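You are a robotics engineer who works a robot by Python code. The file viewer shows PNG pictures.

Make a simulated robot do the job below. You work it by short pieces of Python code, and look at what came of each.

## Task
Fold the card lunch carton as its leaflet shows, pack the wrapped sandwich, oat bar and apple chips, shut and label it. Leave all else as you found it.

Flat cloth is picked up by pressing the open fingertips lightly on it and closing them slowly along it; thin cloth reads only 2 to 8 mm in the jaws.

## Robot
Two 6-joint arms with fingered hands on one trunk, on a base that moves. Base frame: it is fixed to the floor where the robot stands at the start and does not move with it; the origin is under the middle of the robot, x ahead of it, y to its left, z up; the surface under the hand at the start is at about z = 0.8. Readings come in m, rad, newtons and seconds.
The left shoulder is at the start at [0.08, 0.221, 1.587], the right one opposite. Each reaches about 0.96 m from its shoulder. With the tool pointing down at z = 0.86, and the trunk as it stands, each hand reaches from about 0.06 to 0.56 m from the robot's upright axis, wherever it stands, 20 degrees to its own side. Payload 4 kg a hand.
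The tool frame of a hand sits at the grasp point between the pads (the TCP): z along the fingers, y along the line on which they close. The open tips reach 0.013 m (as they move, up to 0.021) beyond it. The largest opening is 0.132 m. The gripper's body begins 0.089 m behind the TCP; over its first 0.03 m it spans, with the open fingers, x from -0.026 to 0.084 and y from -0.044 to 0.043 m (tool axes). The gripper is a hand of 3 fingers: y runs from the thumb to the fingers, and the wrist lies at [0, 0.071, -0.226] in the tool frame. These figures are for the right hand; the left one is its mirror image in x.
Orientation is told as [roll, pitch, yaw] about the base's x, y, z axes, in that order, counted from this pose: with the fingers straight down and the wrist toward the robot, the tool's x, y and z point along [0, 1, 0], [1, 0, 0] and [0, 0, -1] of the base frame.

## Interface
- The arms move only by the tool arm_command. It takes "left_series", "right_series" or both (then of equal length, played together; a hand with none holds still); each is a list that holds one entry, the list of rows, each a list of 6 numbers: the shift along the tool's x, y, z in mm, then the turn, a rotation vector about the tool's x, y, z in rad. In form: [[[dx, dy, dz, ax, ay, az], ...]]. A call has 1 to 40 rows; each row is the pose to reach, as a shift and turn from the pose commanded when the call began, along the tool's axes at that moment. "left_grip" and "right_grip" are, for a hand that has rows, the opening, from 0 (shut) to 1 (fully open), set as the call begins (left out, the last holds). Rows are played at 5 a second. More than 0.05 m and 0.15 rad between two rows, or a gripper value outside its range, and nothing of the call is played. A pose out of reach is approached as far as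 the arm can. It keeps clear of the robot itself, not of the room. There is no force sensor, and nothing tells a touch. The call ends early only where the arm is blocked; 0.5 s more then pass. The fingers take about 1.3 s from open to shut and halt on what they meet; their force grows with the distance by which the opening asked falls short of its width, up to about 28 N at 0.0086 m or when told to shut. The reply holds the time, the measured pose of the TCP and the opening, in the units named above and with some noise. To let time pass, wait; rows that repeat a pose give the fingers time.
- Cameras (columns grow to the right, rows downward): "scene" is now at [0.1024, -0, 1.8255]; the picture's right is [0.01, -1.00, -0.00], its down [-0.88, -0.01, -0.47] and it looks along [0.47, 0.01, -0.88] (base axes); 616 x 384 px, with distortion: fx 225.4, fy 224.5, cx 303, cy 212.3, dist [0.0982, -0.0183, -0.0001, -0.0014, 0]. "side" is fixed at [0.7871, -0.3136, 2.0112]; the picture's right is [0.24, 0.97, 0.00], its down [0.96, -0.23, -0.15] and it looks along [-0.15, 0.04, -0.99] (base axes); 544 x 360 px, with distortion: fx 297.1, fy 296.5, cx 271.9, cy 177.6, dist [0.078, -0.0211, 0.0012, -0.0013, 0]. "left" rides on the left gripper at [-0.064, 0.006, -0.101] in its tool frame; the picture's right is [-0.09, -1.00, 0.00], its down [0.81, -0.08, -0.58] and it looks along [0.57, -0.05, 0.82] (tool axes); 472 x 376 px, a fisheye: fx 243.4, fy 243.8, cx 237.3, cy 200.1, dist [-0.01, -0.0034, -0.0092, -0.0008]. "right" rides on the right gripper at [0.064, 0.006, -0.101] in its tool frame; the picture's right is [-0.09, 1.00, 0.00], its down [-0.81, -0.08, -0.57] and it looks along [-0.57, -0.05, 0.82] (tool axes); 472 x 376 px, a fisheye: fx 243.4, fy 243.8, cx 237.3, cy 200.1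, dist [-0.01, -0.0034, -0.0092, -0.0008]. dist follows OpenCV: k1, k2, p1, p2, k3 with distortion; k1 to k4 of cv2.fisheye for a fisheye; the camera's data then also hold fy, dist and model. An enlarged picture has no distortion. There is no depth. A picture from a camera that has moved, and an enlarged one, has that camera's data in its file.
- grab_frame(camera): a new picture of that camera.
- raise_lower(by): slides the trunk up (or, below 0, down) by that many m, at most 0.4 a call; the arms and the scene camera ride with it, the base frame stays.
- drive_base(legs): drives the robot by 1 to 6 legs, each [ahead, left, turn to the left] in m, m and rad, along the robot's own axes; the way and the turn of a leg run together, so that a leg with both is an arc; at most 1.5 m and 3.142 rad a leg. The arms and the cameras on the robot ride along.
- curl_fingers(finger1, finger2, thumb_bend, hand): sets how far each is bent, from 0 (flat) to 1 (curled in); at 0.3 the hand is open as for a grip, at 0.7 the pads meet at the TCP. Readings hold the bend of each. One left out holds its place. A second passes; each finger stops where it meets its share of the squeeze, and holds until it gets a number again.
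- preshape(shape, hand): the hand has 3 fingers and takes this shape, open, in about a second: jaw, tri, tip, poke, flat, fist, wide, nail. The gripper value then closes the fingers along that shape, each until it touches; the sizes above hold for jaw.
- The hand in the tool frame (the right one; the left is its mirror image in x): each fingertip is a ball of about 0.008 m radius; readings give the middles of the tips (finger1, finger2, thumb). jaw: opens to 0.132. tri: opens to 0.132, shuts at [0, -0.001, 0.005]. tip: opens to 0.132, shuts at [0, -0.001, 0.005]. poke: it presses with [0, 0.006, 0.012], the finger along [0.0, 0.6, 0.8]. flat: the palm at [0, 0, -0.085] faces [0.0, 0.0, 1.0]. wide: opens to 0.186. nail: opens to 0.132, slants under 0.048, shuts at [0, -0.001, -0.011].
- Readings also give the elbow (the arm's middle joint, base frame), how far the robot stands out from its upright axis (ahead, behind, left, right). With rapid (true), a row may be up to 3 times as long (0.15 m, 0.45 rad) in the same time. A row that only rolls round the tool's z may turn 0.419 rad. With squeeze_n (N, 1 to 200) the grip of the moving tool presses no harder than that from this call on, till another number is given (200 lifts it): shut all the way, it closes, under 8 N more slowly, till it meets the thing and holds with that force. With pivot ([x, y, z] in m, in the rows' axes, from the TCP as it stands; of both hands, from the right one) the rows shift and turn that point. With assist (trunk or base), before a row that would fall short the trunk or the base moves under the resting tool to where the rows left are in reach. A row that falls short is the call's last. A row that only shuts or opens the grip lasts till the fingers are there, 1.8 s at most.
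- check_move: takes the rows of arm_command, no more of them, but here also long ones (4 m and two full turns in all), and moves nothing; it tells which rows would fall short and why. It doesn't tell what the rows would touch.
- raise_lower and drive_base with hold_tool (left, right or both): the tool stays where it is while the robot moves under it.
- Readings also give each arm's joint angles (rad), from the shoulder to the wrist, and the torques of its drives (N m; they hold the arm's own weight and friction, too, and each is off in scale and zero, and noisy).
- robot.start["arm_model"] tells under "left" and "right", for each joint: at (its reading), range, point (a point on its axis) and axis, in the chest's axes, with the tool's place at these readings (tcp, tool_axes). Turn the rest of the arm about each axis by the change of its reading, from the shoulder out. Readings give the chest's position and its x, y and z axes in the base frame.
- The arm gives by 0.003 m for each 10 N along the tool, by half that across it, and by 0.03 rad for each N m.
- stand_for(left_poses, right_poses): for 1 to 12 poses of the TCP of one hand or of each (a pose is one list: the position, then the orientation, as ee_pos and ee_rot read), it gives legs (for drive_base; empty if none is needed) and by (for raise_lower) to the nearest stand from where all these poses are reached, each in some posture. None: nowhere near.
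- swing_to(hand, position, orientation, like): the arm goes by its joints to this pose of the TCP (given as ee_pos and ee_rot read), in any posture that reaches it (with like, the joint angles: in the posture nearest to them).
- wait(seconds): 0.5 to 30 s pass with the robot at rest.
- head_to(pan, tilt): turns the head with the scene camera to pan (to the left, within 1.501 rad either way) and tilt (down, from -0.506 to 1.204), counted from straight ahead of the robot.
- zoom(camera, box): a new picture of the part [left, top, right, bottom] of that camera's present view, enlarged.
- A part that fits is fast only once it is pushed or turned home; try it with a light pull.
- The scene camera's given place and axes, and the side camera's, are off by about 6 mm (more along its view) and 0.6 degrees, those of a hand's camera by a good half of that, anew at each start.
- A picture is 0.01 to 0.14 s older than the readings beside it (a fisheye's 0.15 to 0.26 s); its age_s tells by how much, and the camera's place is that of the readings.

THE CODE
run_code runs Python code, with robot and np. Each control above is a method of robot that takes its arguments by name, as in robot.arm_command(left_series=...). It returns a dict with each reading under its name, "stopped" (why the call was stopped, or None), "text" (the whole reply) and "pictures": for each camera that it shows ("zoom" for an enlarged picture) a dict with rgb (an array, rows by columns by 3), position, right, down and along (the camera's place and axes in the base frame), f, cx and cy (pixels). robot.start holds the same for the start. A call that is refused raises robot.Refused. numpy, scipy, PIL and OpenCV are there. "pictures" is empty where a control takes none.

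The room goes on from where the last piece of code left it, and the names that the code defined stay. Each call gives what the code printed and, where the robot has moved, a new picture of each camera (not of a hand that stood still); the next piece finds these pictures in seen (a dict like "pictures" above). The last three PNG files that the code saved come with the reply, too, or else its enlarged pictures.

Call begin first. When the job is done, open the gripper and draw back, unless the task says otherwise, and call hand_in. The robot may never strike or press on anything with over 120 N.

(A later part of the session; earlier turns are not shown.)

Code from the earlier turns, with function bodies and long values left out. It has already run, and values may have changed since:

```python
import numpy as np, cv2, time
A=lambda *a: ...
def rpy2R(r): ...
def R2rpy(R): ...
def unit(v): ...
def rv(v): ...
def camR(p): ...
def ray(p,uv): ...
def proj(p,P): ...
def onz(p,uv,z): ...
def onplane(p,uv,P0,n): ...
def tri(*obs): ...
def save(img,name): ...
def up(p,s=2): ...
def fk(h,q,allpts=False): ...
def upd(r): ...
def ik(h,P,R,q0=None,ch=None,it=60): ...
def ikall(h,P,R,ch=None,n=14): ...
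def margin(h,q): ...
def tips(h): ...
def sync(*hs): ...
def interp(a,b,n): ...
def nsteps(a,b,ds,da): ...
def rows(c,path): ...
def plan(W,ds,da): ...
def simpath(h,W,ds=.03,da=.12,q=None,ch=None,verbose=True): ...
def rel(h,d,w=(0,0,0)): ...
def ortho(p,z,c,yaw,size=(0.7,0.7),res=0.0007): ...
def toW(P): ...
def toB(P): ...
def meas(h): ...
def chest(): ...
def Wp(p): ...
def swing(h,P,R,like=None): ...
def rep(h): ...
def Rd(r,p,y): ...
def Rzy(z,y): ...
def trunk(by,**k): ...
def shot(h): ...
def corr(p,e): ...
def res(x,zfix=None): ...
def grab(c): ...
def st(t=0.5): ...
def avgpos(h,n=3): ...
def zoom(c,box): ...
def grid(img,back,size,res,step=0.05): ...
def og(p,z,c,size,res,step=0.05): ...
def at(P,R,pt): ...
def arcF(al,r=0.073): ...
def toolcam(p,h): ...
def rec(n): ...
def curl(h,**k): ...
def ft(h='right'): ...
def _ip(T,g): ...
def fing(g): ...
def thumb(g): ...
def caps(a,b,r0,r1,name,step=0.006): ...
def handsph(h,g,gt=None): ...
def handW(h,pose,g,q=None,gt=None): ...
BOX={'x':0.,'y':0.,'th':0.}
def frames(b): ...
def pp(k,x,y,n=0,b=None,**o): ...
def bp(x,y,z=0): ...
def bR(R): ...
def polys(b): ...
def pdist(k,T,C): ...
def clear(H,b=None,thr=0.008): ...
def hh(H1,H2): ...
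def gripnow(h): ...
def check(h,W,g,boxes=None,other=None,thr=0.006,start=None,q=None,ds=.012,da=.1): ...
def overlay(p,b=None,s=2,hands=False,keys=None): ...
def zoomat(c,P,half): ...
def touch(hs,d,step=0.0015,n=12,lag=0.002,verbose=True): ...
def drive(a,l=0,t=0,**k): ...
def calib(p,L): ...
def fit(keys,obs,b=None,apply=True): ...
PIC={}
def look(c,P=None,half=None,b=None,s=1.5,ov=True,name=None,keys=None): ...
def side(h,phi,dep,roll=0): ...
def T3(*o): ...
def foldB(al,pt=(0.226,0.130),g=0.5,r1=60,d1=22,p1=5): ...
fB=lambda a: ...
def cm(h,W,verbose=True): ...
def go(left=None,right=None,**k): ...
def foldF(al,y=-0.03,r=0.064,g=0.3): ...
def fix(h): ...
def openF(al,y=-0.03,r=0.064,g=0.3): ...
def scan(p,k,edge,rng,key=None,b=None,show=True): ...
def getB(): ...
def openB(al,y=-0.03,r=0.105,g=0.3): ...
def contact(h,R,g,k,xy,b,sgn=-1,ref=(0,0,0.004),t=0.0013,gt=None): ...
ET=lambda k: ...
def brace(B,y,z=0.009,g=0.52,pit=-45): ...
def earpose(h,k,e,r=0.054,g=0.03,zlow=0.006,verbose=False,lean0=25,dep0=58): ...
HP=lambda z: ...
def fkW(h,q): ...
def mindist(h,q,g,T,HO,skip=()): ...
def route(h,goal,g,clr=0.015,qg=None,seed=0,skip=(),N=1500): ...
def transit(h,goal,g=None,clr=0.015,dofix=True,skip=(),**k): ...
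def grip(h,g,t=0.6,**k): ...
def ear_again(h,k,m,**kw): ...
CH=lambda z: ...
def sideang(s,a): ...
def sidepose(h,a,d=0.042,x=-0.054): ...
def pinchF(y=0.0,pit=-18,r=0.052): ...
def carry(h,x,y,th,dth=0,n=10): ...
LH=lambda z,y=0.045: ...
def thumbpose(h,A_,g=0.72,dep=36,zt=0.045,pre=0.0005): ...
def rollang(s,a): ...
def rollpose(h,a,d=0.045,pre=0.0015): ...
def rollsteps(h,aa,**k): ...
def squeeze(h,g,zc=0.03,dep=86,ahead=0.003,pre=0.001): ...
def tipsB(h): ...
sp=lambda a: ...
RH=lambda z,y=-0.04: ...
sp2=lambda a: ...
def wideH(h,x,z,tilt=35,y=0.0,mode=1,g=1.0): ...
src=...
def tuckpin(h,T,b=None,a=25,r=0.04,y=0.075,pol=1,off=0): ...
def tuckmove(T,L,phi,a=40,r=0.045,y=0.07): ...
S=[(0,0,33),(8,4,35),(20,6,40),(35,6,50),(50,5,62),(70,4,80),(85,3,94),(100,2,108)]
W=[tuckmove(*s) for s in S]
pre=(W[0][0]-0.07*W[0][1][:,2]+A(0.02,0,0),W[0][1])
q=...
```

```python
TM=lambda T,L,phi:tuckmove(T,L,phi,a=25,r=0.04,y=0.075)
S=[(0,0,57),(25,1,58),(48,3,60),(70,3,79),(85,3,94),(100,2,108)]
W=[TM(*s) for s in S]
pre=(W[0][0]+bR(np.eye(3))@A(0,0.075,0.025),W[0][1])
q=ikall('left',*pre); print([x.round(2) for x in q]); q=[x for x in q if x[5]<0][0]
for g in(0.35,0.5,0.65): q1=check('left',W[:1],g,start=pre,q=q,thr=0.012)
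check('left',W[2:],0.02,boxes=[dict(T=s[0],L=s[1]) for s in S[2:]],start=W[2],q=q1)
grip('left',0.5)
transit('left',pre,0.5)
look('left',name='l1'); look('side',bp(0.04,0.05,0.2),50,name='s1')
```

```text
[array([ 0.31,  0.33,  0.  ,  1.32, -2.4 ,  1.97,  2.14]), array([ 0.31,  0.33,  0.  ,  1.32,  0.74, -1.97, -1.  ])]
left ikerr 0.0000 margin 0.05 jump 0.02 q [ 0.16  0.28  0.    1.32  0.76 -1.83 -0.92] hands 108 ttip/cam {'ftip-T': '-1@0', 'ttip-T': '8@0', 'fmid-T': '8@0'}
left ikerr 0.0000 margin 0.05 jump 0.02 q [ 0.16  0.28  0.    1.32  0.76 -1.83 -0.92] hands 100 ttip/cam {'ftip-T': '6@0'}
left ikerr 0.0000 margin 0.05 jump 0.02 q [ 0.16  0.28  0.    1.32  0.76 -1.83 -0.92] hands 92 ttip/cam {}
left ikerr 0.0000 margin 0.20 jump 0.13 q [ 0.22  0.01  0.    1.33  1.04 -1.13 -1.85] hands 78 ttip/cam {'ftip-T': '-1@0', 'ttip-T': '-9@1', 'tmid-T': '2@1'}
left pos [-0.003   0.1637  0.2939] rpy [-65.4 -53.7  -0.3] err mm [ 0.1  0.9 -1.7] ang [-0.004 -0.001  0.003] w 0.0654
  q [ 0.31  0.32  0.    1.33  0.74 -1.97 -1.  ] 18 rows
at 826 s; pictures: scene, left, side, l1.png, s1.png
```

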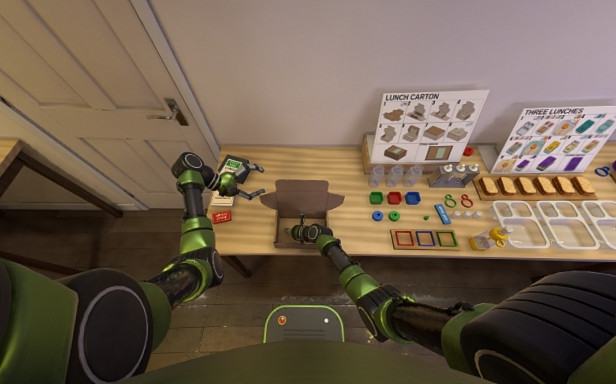

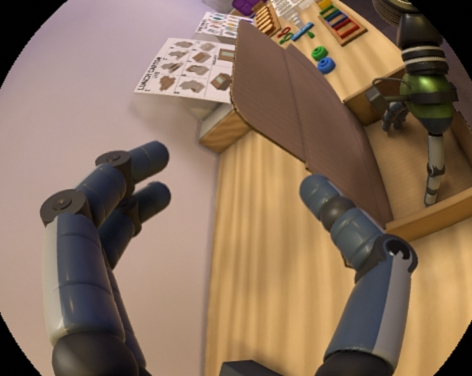

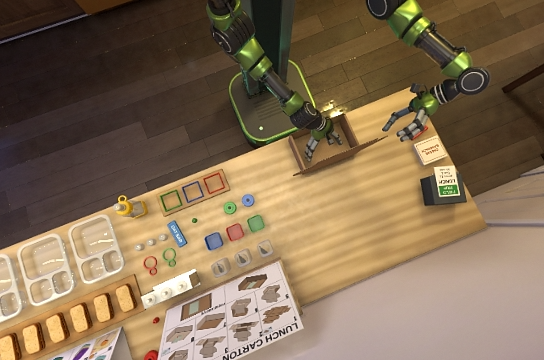

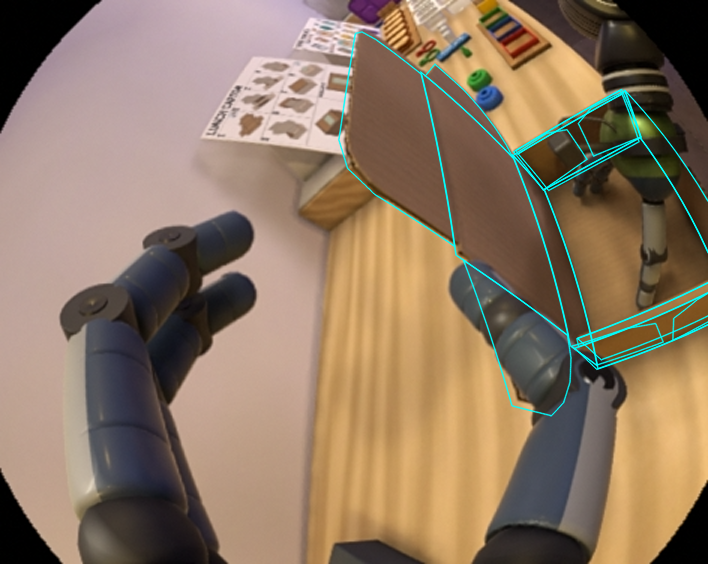

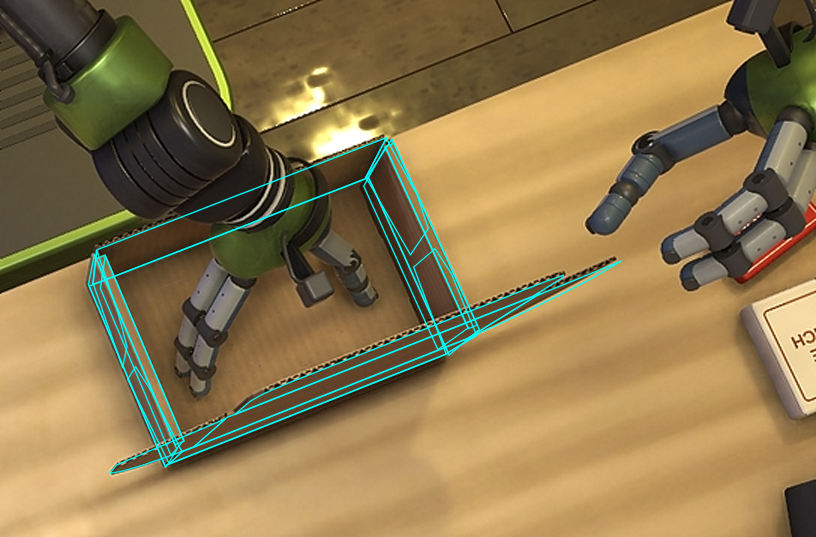

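```python
go(left=TM(0,0,57),ds=0.012); st(.5)
grip('left',0.3,0.5)
go(left=TM(15,1,57),lg=0.2,ds=0.005); st(.5)
go(left=TM(32,2,58),lg=0.08,ds=0.005); st(.5)
go(left=TM(48,3,60),lg=0.0,ds=0.005); st(.8); rep('left')
BOX.update(T=48,L=3)
look('left',name='l1'); look('side',bp(0.04,0.05,0.2),50,name='s1')
```

```text
left pos [-0.0046  0.09    0.2703] rpy [-65.4 -53.6  -0.3] err mm [-0.5  2.2 -0.3] ang [-0.004  0.002  0.003] w 0.0654
left pos [-0.0184  0.0879  0.2698] rpy [-65.4 -53.6  -0.2] err mm [-0.6 -0.1  0. ] ang [-0.004  0.001  0.005] w 0.0249
left pos [-0.0331  0.0877  0.2661] rpy [-65.5 -54.3  -0.1] err mm [-1.  -0.5  0.9] ang [-0.005  0.008  0.005] w 0.0183
left pos [-0.0439  0.0883  0.2601] rpy [-65.4 -56.7  -0.2] err mm [ 0.1 -0.   2.4] ang [-0.004  0.001  0.004] w 0.0111
left pos [-0.0438  0.0883  0.26  ] rpy [-65.3 -56.7  -0.3] err mm [ 0.2 -0.1  2.3] ang [-0.002 -0.     0.004] w 0.0111
at 836 s; pictures: scene, left, side, l1.png, s1.png
```

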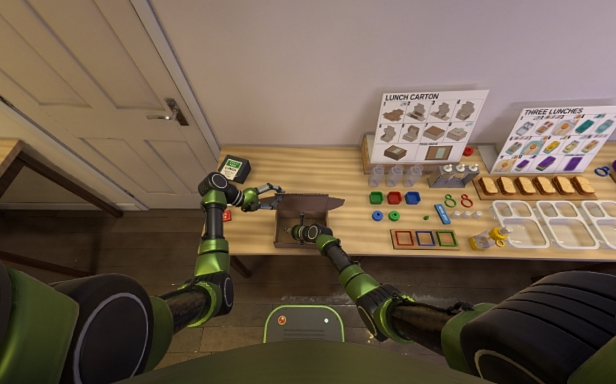

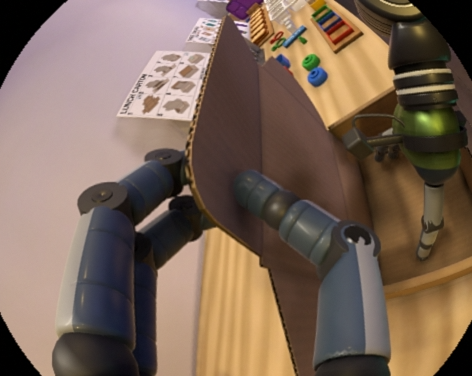

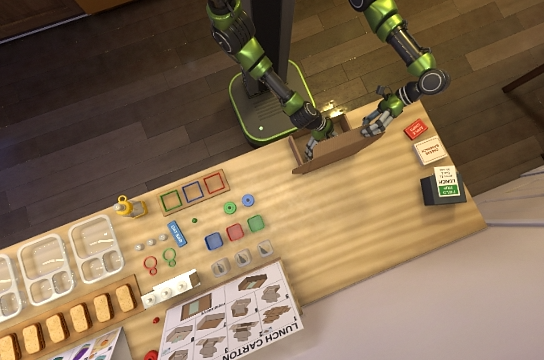

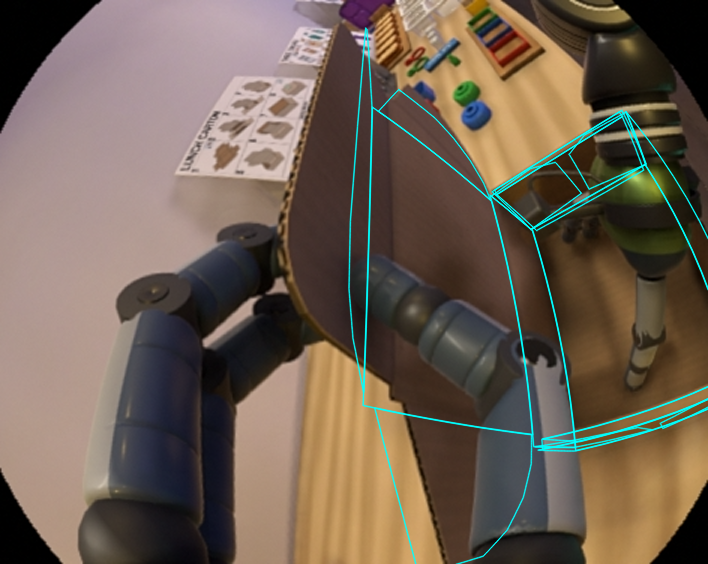

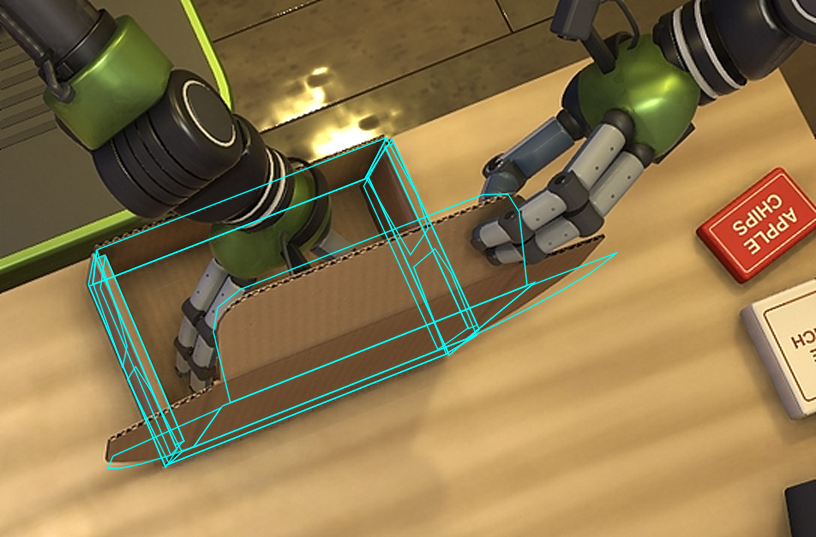

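```python
FTK=((.379,-.08),(.379,.08))
fit(['L','T','fl','fr'],[(PIC['s1'],1.5,'T',FTK,(330,264)),(PIC['s1'],1.5,'T',FTK,(430,222)),(PIC['s1'],1.5,'fl',(.274,.179),(603,236)),(PIC['s1'],1.5,'fr',(.274,-.179),(107,441)),(PIC['l1'],1.5,'T',(.305,.102),(390,398)),(PIC['l1'],1.5,'T',FTK,(300,150))])
Rk,tk=frames(BOX)['T']; print(((tips('left')-tk)@Rk).round(4))
save(overlay(PIC['l1'],s=1.5),'l1.png')
```

```text
{'L': 7.8382, 'T': 23.2001, 'fl': 5.167, 'fr': 0.1679} res [-1.2  0.4 -0.3  2.2  1.1 -0.  -0.4 -0.1  0.3 -4.5  2.1  0.8]
[[ 0.3557  0.0709 -0.0059]
 [ 0.3336  0.0843 -0.0059]
 [ 0.337   0.078   0.0079]]
at 836 s; pictures: l1.png
```

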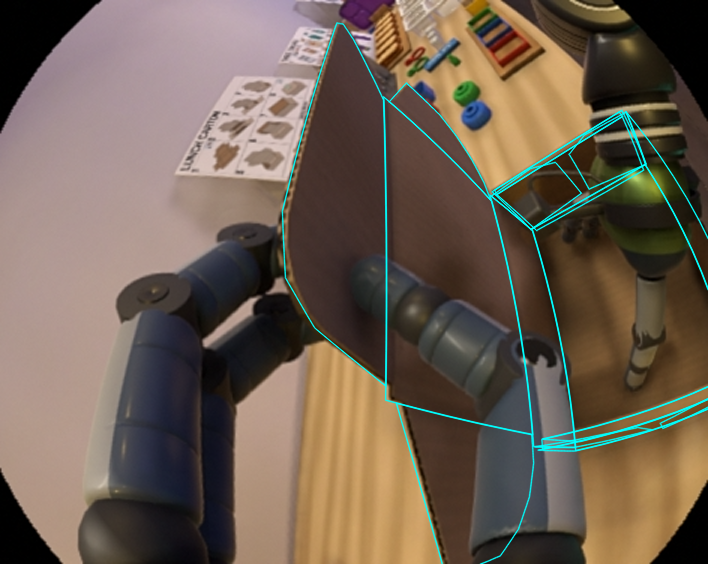

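```python
S=[(35,6,72),(50,5,86),(70,4,105)]
W=[TM(*s) for s in S]
check('left',W,0.08,boxes=[dict(T=s[0],L=s[1]) for s in S])
go(left=W,ds=0.006,da=0.06); st(.6); BOX.update(T=70,L=4)
look('left',name='l1'); look('side',bp(0.04,0.05,0.2),50,name='s1')
```

```text
left ikerr 0.0000 margin 0.25 jump 0.10 q [ 0.22 -0.02  0.    1.43  0.99 -1.2  -1.73] hands 88 ttip/cam {'ftip-T': '-3@1', 'ttip-T': '-5@2', 'fmid-T': '4@1'}
left pos [-0.0534  0.0887  0.2419] rpy [115.6 -79.  178.9] err mm [ 1.9  0.2 -0.8] ang [-0.002  0.011  0.005] w 0.01
at 840 s; pictures: scene, left, side, l1.png, s1.png
```

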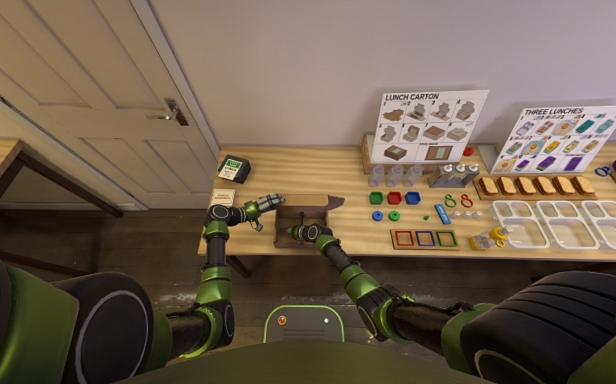

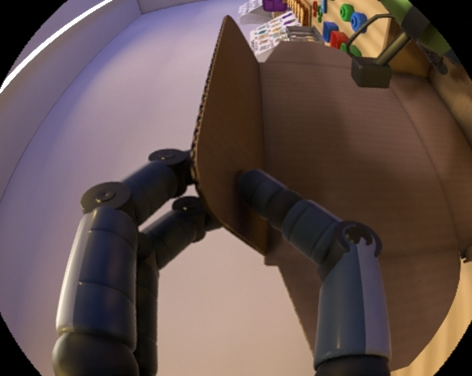

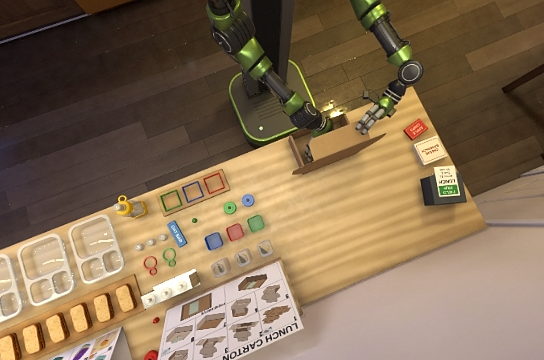

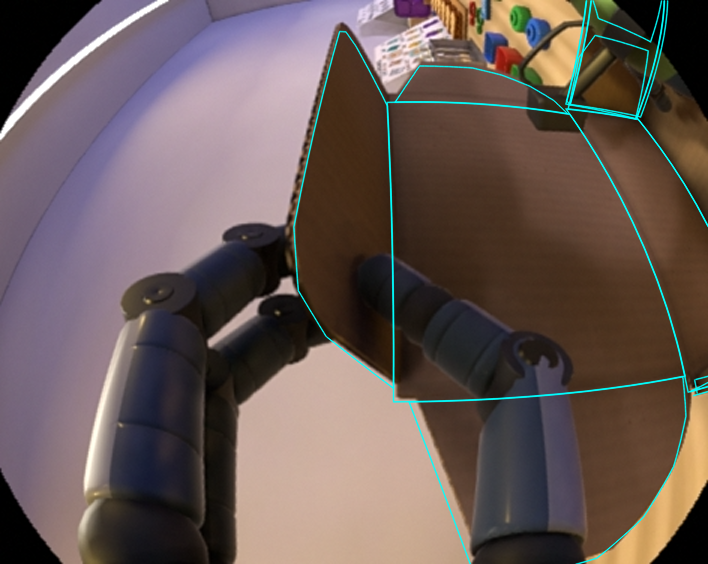

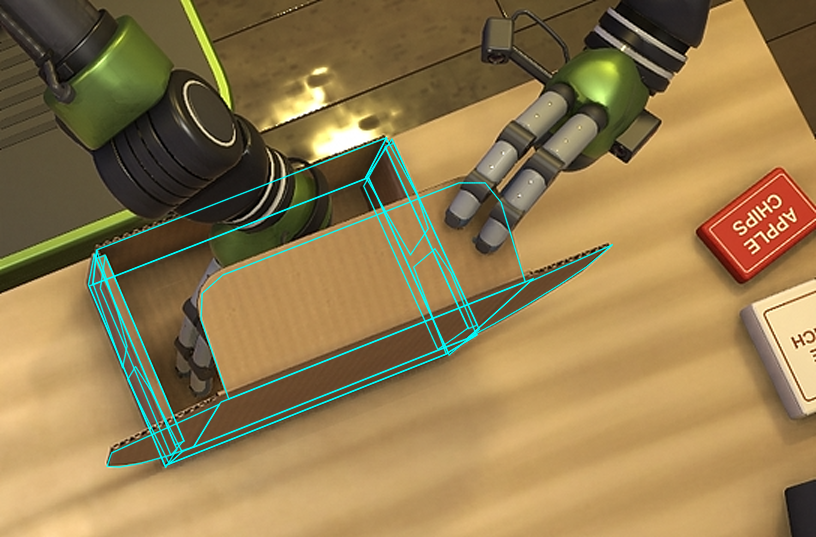

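```python
S=[(85,3,120),(101,3,137)]
W=[TM(*s) for s in S]
check('left',W,0.05,boxes=[dict(T=s[0],L=s[1]) for s in S],thr=0.012)
go(left=W,ds=0.006,da=0.06); st(1.0); BOX.update(T=101,L=3)
look('left',name='l1'); look('right',name='r1'); look('side',bp(0.04,0.05,0.2),50,name='s1')
```

```text
left ikerr 0.0000 margin 0.35 jump 0.19 q [ 0.23  0.06  0.    1.06  1.57 -0.98 -2.65] hands 78 ftip/cam {'ftip-T': '-5@1', 'ttip-T': '-5@1', 'fmid-T': '2@1', 'tmid-T': '12@1', 'tprox-fl': '11@1', 'tmid-fl': '12@1'}
left pos [-0.0535  0.0881  0.2196] rpy [115.1 -47.  178.9] err mm [ 0.5 -0.4 -1.4] ang [-0.001  0.012 -0.004] w 0.0107
at 844 s; pictures: scene, left, side, l1.png, r1.png, s1.png
```

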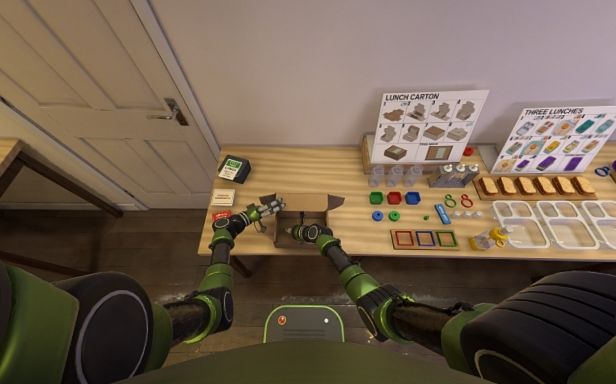

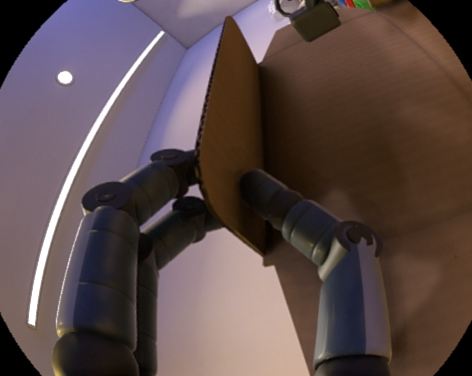

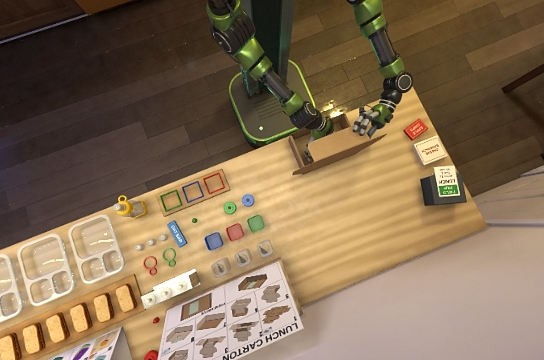

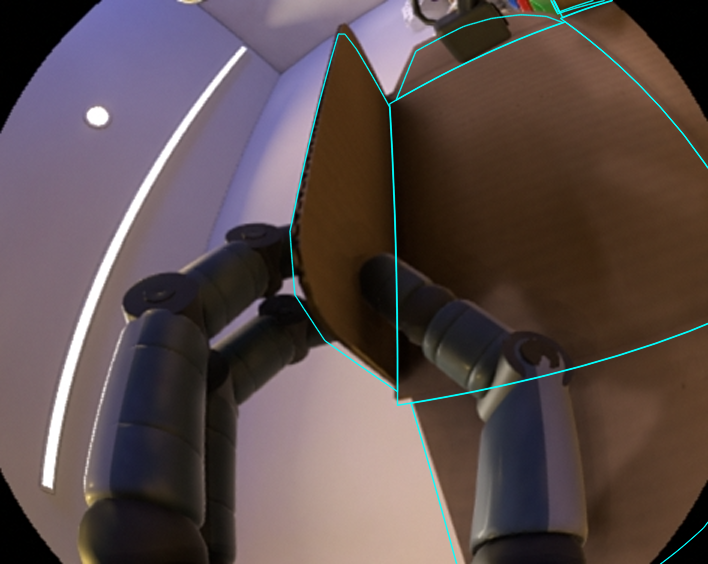

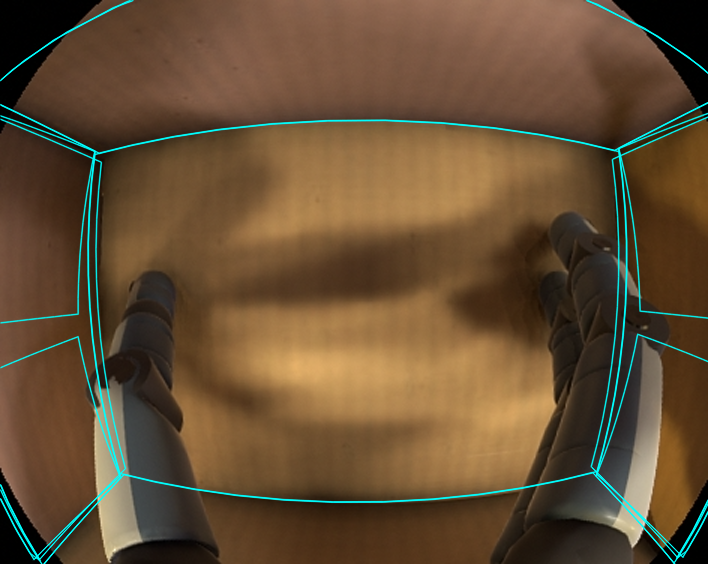

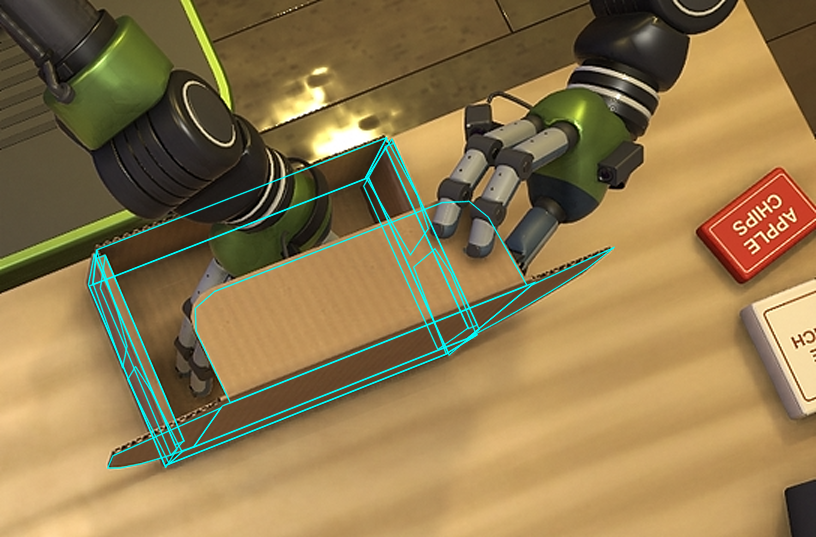

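```python
W=[TM(85,3,108),TM(68,2,80)]
go(left=W,ds=0.008,da=0.08); grip('left',0.2); grip('left',0.4)
BOX.update(T=67,L=2)
W=[rel('left',(0,0.08,0.0)),rel('left',(-0.01,0.15,-0.02))]
check('left',W,0.4)
go(left=W,ds=0.02); st(1)
look('left',name='l1'); look('side',bp(0.04,0.05,0.2),50,name='s1')
```

```text
left pos [-0.048   0.0895  0.246 ] rpy [-64.4 -76.7  -1.3] err mm [ 1.   1.  -0.1] ang [ 0.002 -0.     0.001] w 0.0091
left ikerr 0.0000 margin 0.31 jump 0.03 q [ 0.54  0.19  0.    1.25  0.75 -1.7  -1.59] hands 84 ttip/cam {}
left pos [-0.0582  0.2387  0.2245] rpy [-65.4 -76.7  -0.3] err mm [ 0.7  0.3 -1.6] ang [-0.002  0.001  0.002] w 0.0522
at 854 s; pictures: scene, left, side, l1.png, s1.png
```

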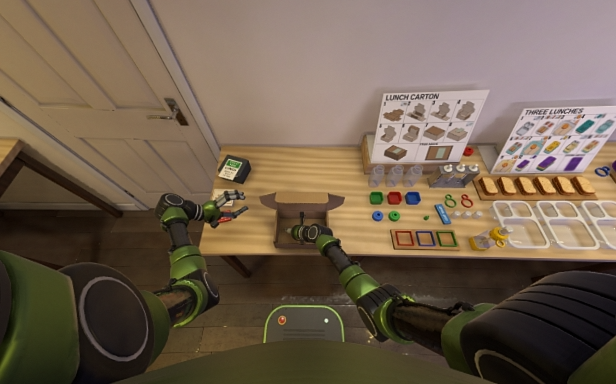

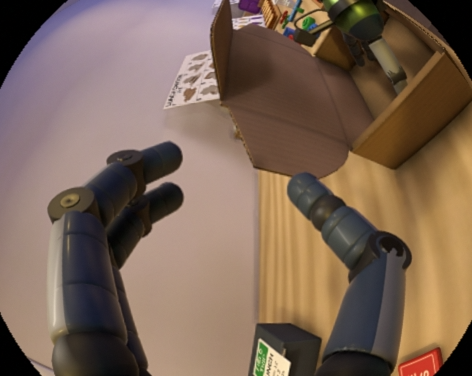

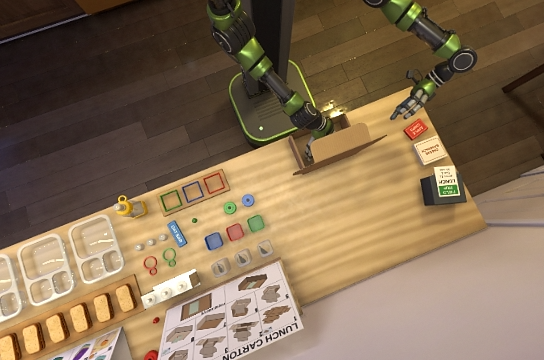

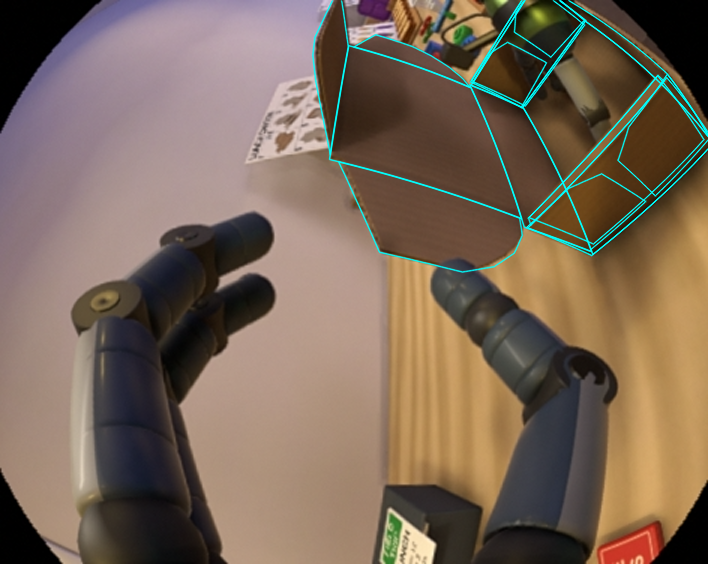

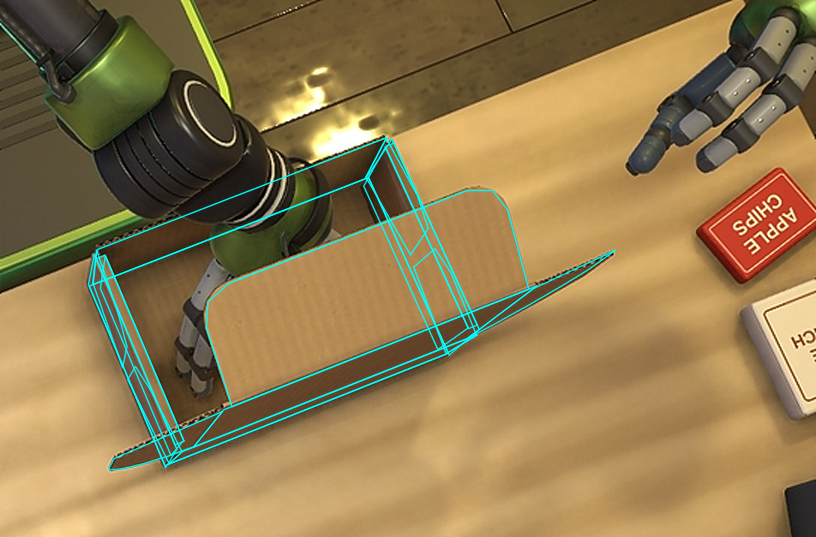

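```python
src+='''
def flappush(h,a,L=0,r=0.05,x=0.215,g=0.12,phi=None,dep=12):
    m=1 if h=='left' else -1; k='f'+h[0]
    phi=np.interp(a,[0,60,130],[0,5,30]) if phi is None else phi
    return contact(h,bR(side(h,phi,dep)),g,k,(x,m*(0.1075+r)),{k:a,'L':L},sgn=-1)
'''
open('lib8.py','w').write(src); exec(src)
S=[(-12,2),(5,2),(30,8),(55,8),(80,4),(100,2),(115,0),(127,-1)]
W=[flappush('left',*s) for s in S]
for w in W: print((w[0]-bp(0,0,0)).round(3),end=' ')
pre=(W[0][0]+A(0,0.06,0.01),W[0][1])
print([q.round(2) for q in ikall('left',*pre)])
q=check('left',[rel('left',(0.05,0.02,0)),pre,W[0]],0.12)
check('left',W[1:],0.12,boxes=[{'fl':s[0],'L':s[1]} for s in S[1:]],start=W[0],q=q)
```

```text
[0.124 0.153 0.139] [0.103 0.162 0.14 ] [0.071 0.164 0.139] [0.048 0.155 0.138] [0.035 0.137 0.14 ] [0.031 0.117 0.141] [0.033 0.102 0.143] [0.036 0.092 0.144] []
left ikerr 0.0397 margin 0.32 jump 0.22 q [ 0.28  0.64  0.    0.43  0.62 -1.31 -2.08] hands 143 ftip/cam {}
left ikerr 1.3421 margin 0.00 jump 1.41 q [ 0.37  2.16  0.    0.03  1.17 -1.81 -3.  ] hands 53 ftip/cam {'fmid-fl': '0@0', 'ftip-fl': '0@5'}
at 854 s; pictures: none, as the robot has not moved
```

```python
for dep in(25,35,45):
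  for phi in(0,12,25):
    w=flappush('left',-10,2,phi=phi,dep=dep); q,e=ik('left',w[0]+A(0,0.05,0.02),w[1],A(0.2,0.2,0,1.2,0.6,-1.5,-1.8)); print(dep,phi,round(e,4),q.round(2),(w[0]-bp(0,0,0)).round(3))
```

```text
25 0 0.0 [ 0.31  0.75  0.    0.34  0.43 -1.26 -2.05] [0.122 0.154 0.14 ]
25 12 0.0 [ 0.32  0.53  0.    0.74  0.44 -1.35 -1.8 ] [0.128 0.152 0.14 ]
25 25 0.0 [ 0.31  0.4   0.    0.96  0.45 -1.33 -1.55] [0.137 0.15  0.14 ]
35 0 0.0 [ 0.26  0.58  0.    0.75  0.25 -1.41 -1.89] [0.121 0.153 0.141]
35 12 0.0 [ 0.26  0.46  0.    0.94  0.26 -1.43 -1.67] [0.125 0.153 0.141]
35 25 0.0 [ 0.26  0.36  0.    1.1   0.26 -1.42 -1.43] [0.129 0.151 0.141]
45 0 0.0 [ 0.2   0.51  0.    0.94  0.08 -1.47 -1.78] [0.12  0.153 0.141]
45 12 0.0 [ 0.2   0.43  0.    1.07  0.09 -1.5  -1.57] [0.121 0.153 0.141]
45 25 0.0 [ 0.19  0.35  0.    1.19  0.08 -1.52 -1.34] [0.122 0.152 0.141]
at 854 s; pictures: none, as the robot has not moved
```

```python
FP=lambda h,a,L,**k:flappush(h,a,L,dep=np.interp(a,[0,60,120],[35,32,20]),phi=np.interp(a,[0,60,130],[4,8,28]),**k)
S=[(-12,2),(5,2),(30,8),(55,8),(80,4),(100,2),(115,0),(127,-1)]
W=[FP('left',*s) for s in S]
pre=(W[0][0]+A(0,0.05,0.02),W[0][1])
grip('left',0.12)
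transit('left',pre,0.12)
q=check('left',[W[0]],0.12)
check('left',W[1:],0.12,boxes=[{'fl':s[0],'L':s[1]} for s in S[1:]],start=W[0],q=q,thr=0.015)
go(left=W[:3],ds=0.008); st(.5); BOX.update(fl=30,L=8)
look('side',bp(0.04,0.05,0.2),50,name='s0')
go(left=W[3:5],ds=0.008); st(.5); BOX.update(fl=80,L=4)
look('left',name='l1'); look('side',bp(0.04,0.05,0.2),50,name='s1')
```

```text
left pos [0.0291 0.2129 0.1609] rpy [ -0.3 -54.7 -86.7] err mm [0.8 1.2 0.2] ang [ 0.006  0.004 -0.004] w 0.0158
  q [ 0.26  0.53  0.    0.84  0.25 -1.43 -1.82] 17 rows
left ikerr 0.0000 margin 0.60 jump 0.03 q [ 0.17  0.53  0.    0.78  0.27 -1.34 -1.74] hands 138 ftip/cam {}
left ikerr 0.0000 margin 0.54 jump 0.07 q [ 0.15  0.02  0.    1.38  0.52 -1.26 -1.38] hands 53 ftip/cam {'fprox-fl': '1@0', 'fmid-fl': '0@0', 'ftip-fl': '0@4', 'ttip-fl': '13@5'}
left pos [-0.0228  0.1761  0.1416] rpy [  0.3 -56.3 -85.1] err mm [-0.2  1.4  0.6] ang [ 0.003 -0.002 -0.002] w 0.0158
left pos [-0.0599  0.1526  0.1399] rpy [  0.3 -61.7 -77.6] err mm [ 0.1  2.1 -0.8] ang [ 0.006 -0.002 -0.004] w 0.0155
at 867 s; pictures: scene, left, side, s0.png, l1.png, s1.png
```

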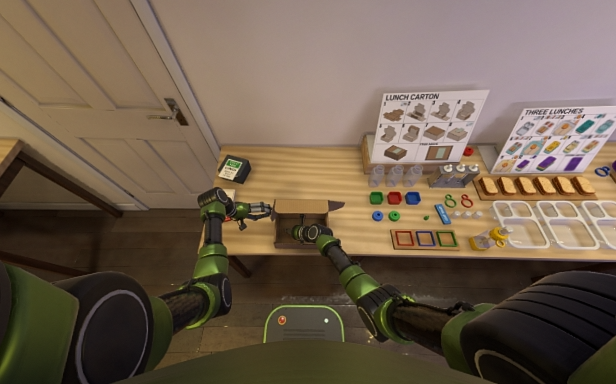

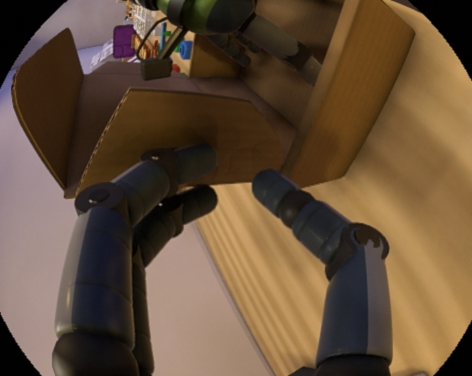

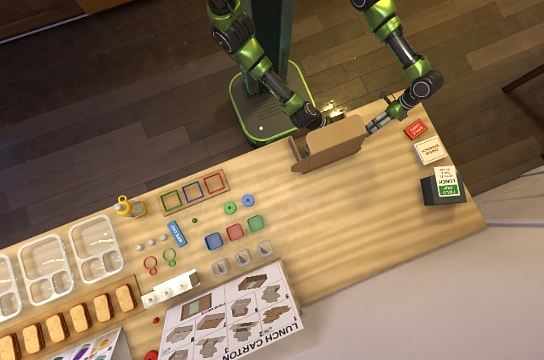

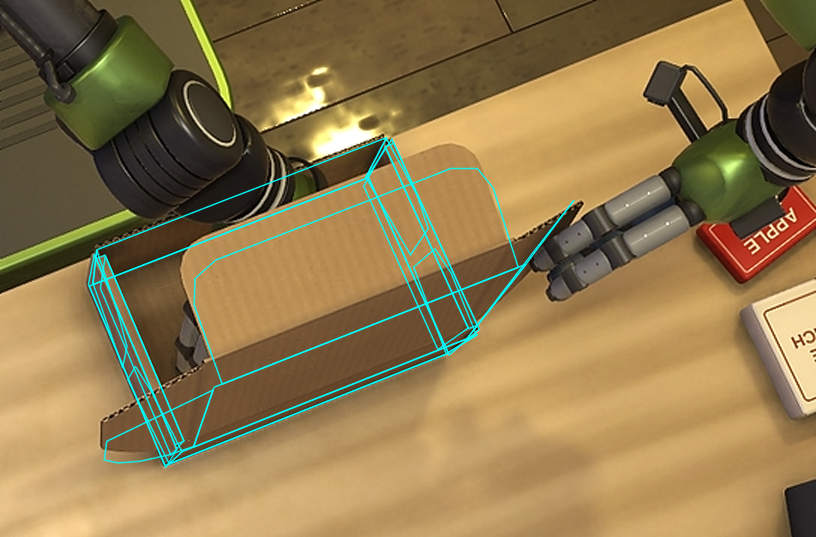

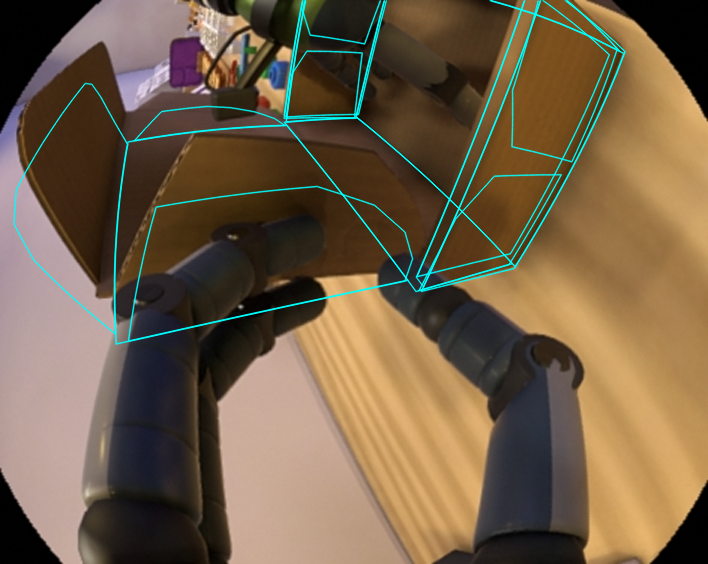

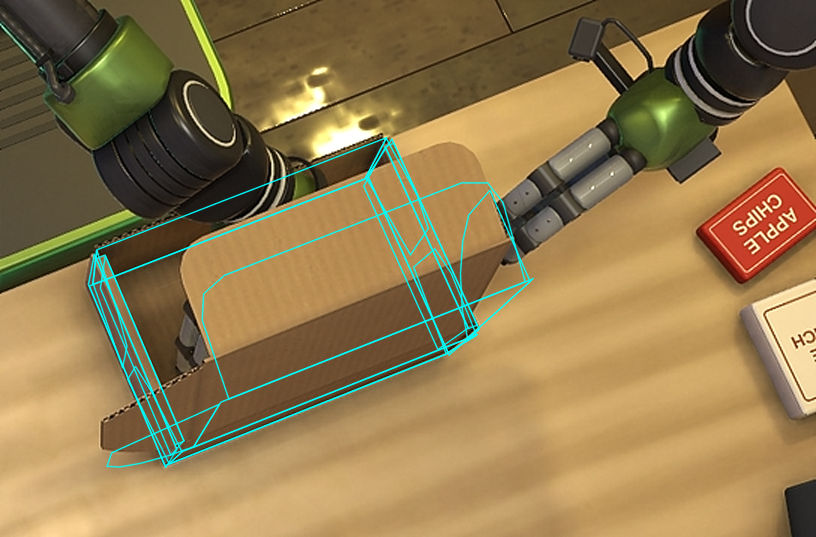

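```python
fit(['L','T','fl'],[(PIC['s1'],1.5,'fr',(.274,-.179),(101,421)),(PIC['l1'],1.5,'fl',(.274,.179),(193,134)),(PIC['l1'],1.5,'fl',(.225,.179),(322,139)),(PIC['l1'],1.5,'L',(.305,.1075),(97,297)),(PIC['s1'],1.5,'T',FTK,(300,196))])
Rk,tk=frames(BOX)['fl']; print(((tips('left')-tk)@Rk).round(4))
save(overlay(PIC['l1'],s=1.5),'l1.png')
```

```text
{'L': 13.4691, 'T': 65.847, 'fl': 92.0853} res [ 2.2 -1.9 -0.6 -4.7 -1.8 -0.8 -2.6  1.6 -5.8  2.8  2.  -1.8  4.2]
[[ 0.2362  0.149  -0.0212]
 [ 0.2326  0.1259 -0.028 ]
 [ 0.2061  0.1461 -0.0413]]
at 867 s; pictures: l1.png
```

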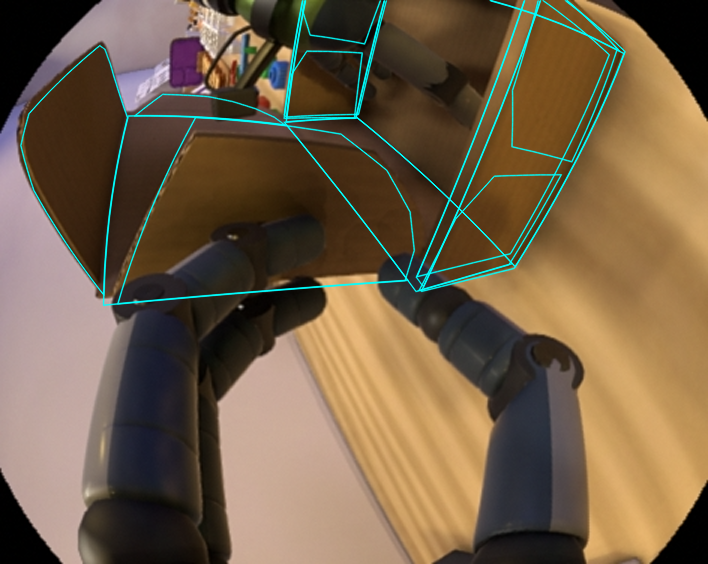

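```python
FE_=((.225,.179),(.274,.179))
BOX['fl']=78
fit(['B','L','T','fl'],[(PIC['s1'],1.5,'fr',(.274,-.179),(101,421)),(PIC['l1'],1.5,'fl',(.274,.179),(193,134)),(PIC['l1'],1.5,'fl',FE_,(322,143)),(PIC['l1'],1.5,'L',((.156,.1075),(.305,.1075)),(340,277)),(PIC['l1'],1.5,'L',(.305,.1075),(97,297)),(PIC['s1'],1.5,'T',FTK,(300,196)),(PIC['l1'],1.5,'T',(.373,-.096),(105,42))])
Rk,tk=frames(BOX)['fl']; print(((tips('left')-tk)@Rk).round(4))
save(overlay(PIC['l1'],s=1.5),'l1.png'); look('right',name='r1')
uv=(A([[193,134],[378,152],[400,175],[420,210],[322,143]])+.5)/1.5-.5
print(((onplane(PIC['l1'],uv,tk,Rk[:,2])-tk)@Rk).round(4))
```

```text
{'B': 90.9127, 'L': 8.5293, 'T': 67.594, 'fl': 76.5273} res [-2.1 -1.9  0.1 -0.1 -0.  -0.5 -0.1  0.   0.5  0.2 -0.7  0.2  1.4  0.1 -0.3]
[[ 0.2346  0.1486 -0.0104]
 [ 0.2313  0.1281 -0.0232]
 [ 0.2045  0.1508 -0.0306]]
[[ 0.2745  0.1788 -0.    ]
 [ 0.22    0.179   0.    ]
 [ 0.2061  0.1711  0.    ]
 [ 0.1848  0.1549  0.    ]
 [ 0.2392  0.1791 -0.    ]]
at 867 s; pictures: l1.png, r1.png
```

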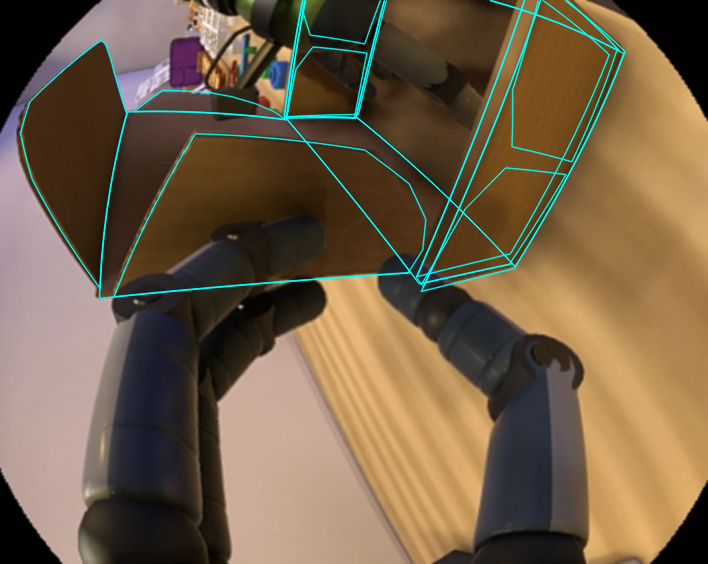

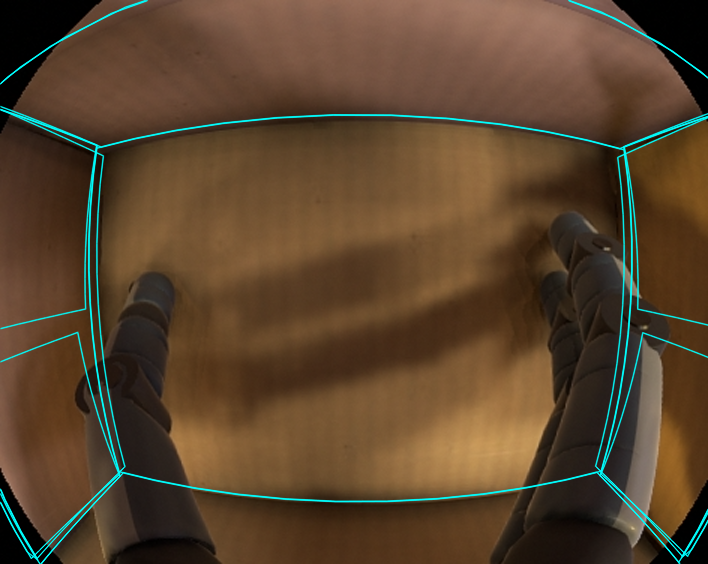

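```python
BOX['B']=90
S=[(92,6),(108,3),(122,1)]
W=[FP('left',*s,r=0.042,x=0.222) for s in S]
check('left',W,0.12,boxes=[{'fl':s[0],'L':s[1]} for s in S],thr=0.015)
go(left=W,ds=0.006); st(.7); BOX.update(fl=122,L=1)
look('left',name='l1'); look('side',bp(0.04,0.05,0.2),50,name='s1')
```

```text
left ikerr 0.0000 margin 0.58 jump 0.06 q [ 0.18  0.02  0.    1.38  0.52 -1.3  -1.42] hands 63 ftip/cam {'ftip-fl': '0@1', 'fmid-fl': '11@0', 'ttip-fl': '14@2'}
left pos [-0.0666  0.1145  0.1477] rpy [  0.1 -70.1 -65.2] err mm [-1.   1.8  0.6] ang [-0.001 -0.001 -0.001] w 0.0163
at 870 s; pictures: scene, left, side, l1.png, s1.png
```

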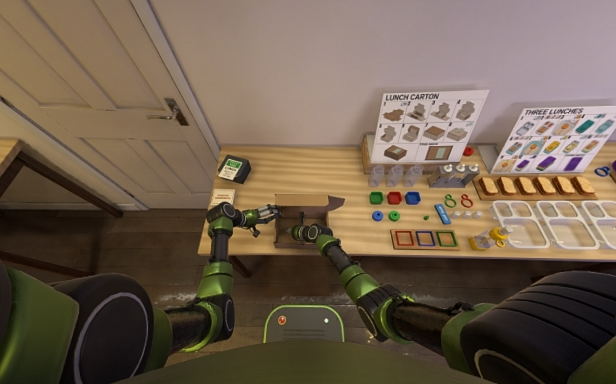

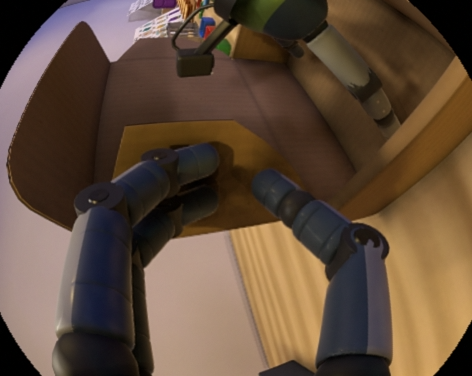

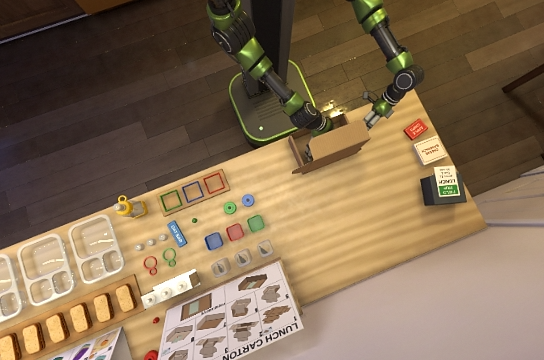

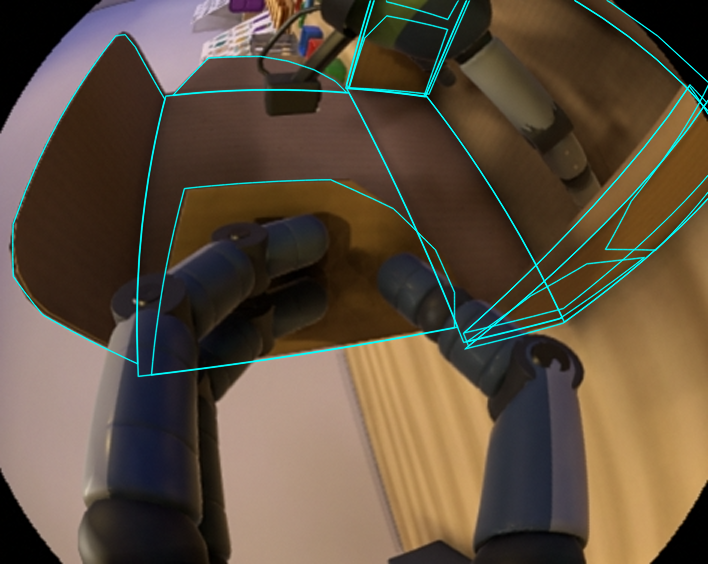

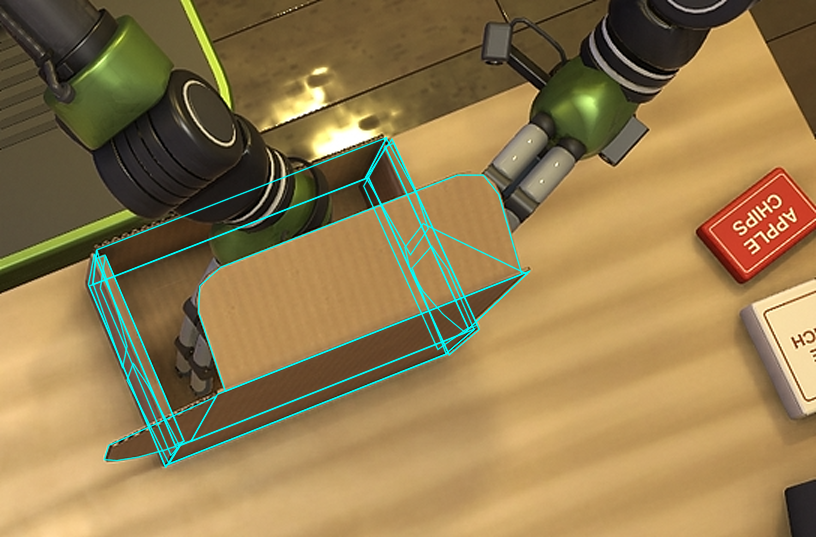

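```python
go(left=FP('left',125,1,r=0.042,x=0.222),ds=0.006); st(1.0)
Wb=[FP('left',a,1,r=0.042,x=0.222) for a in(105,85)]
go(left=Wb,ds=0.008); go(left=rel('left',(-0.01,0.025,0)),ds=0.01); st(1); BOX.update(fl=90)
VL=at(bp(-0.02,0.16,0.16),bR(side('left',55,35)),(0,0,0))
check('left',VL,0.12,thr=0.015)
go(left=VL); st(1)
look('left',name='l1'); look('scene',pp('fl',0.24,0.14),25,name='s1')
```

```text
left pos [-0.0654  0.1135  0.1476] rpy [  0.7 -69.9 -65.2] err mm [-0.   2.8  0.5] ang [ 0.003 -0.003 -0.005] w 0.0161
left pos [-0.0615  0.1464  0.1474] rpy [  0.5 -63.  -76.1] err mm [-1.8  1.3 -0.2] ang [ 0.    -0.004 -0.   ] w 0.0158
left pos [-0.0698  0.1722  0.1487] rpy [  0.5 -63.  -76.1] err mm [-0.1  2.2  1.1] ang [ 0.    -0.004 -0.   ] w 0.0158
left ikerr 0.0000 margin 0.54 jump 0.13 q [ 0.14 -0.25  0.    1.82  0.18 -1.38 -0.77] hands 102 ftip/palm {}
left pos [-0.1126  0.17    0.1607] rpy [ -0.1 -55.2 -36.2] err mm [ 1.2 -0.2  0.7] ang [-0.002 -0.002 -0.008] w 0.0158
at 879 s; pictures: scene, left, side, l1.png, s1.png
```

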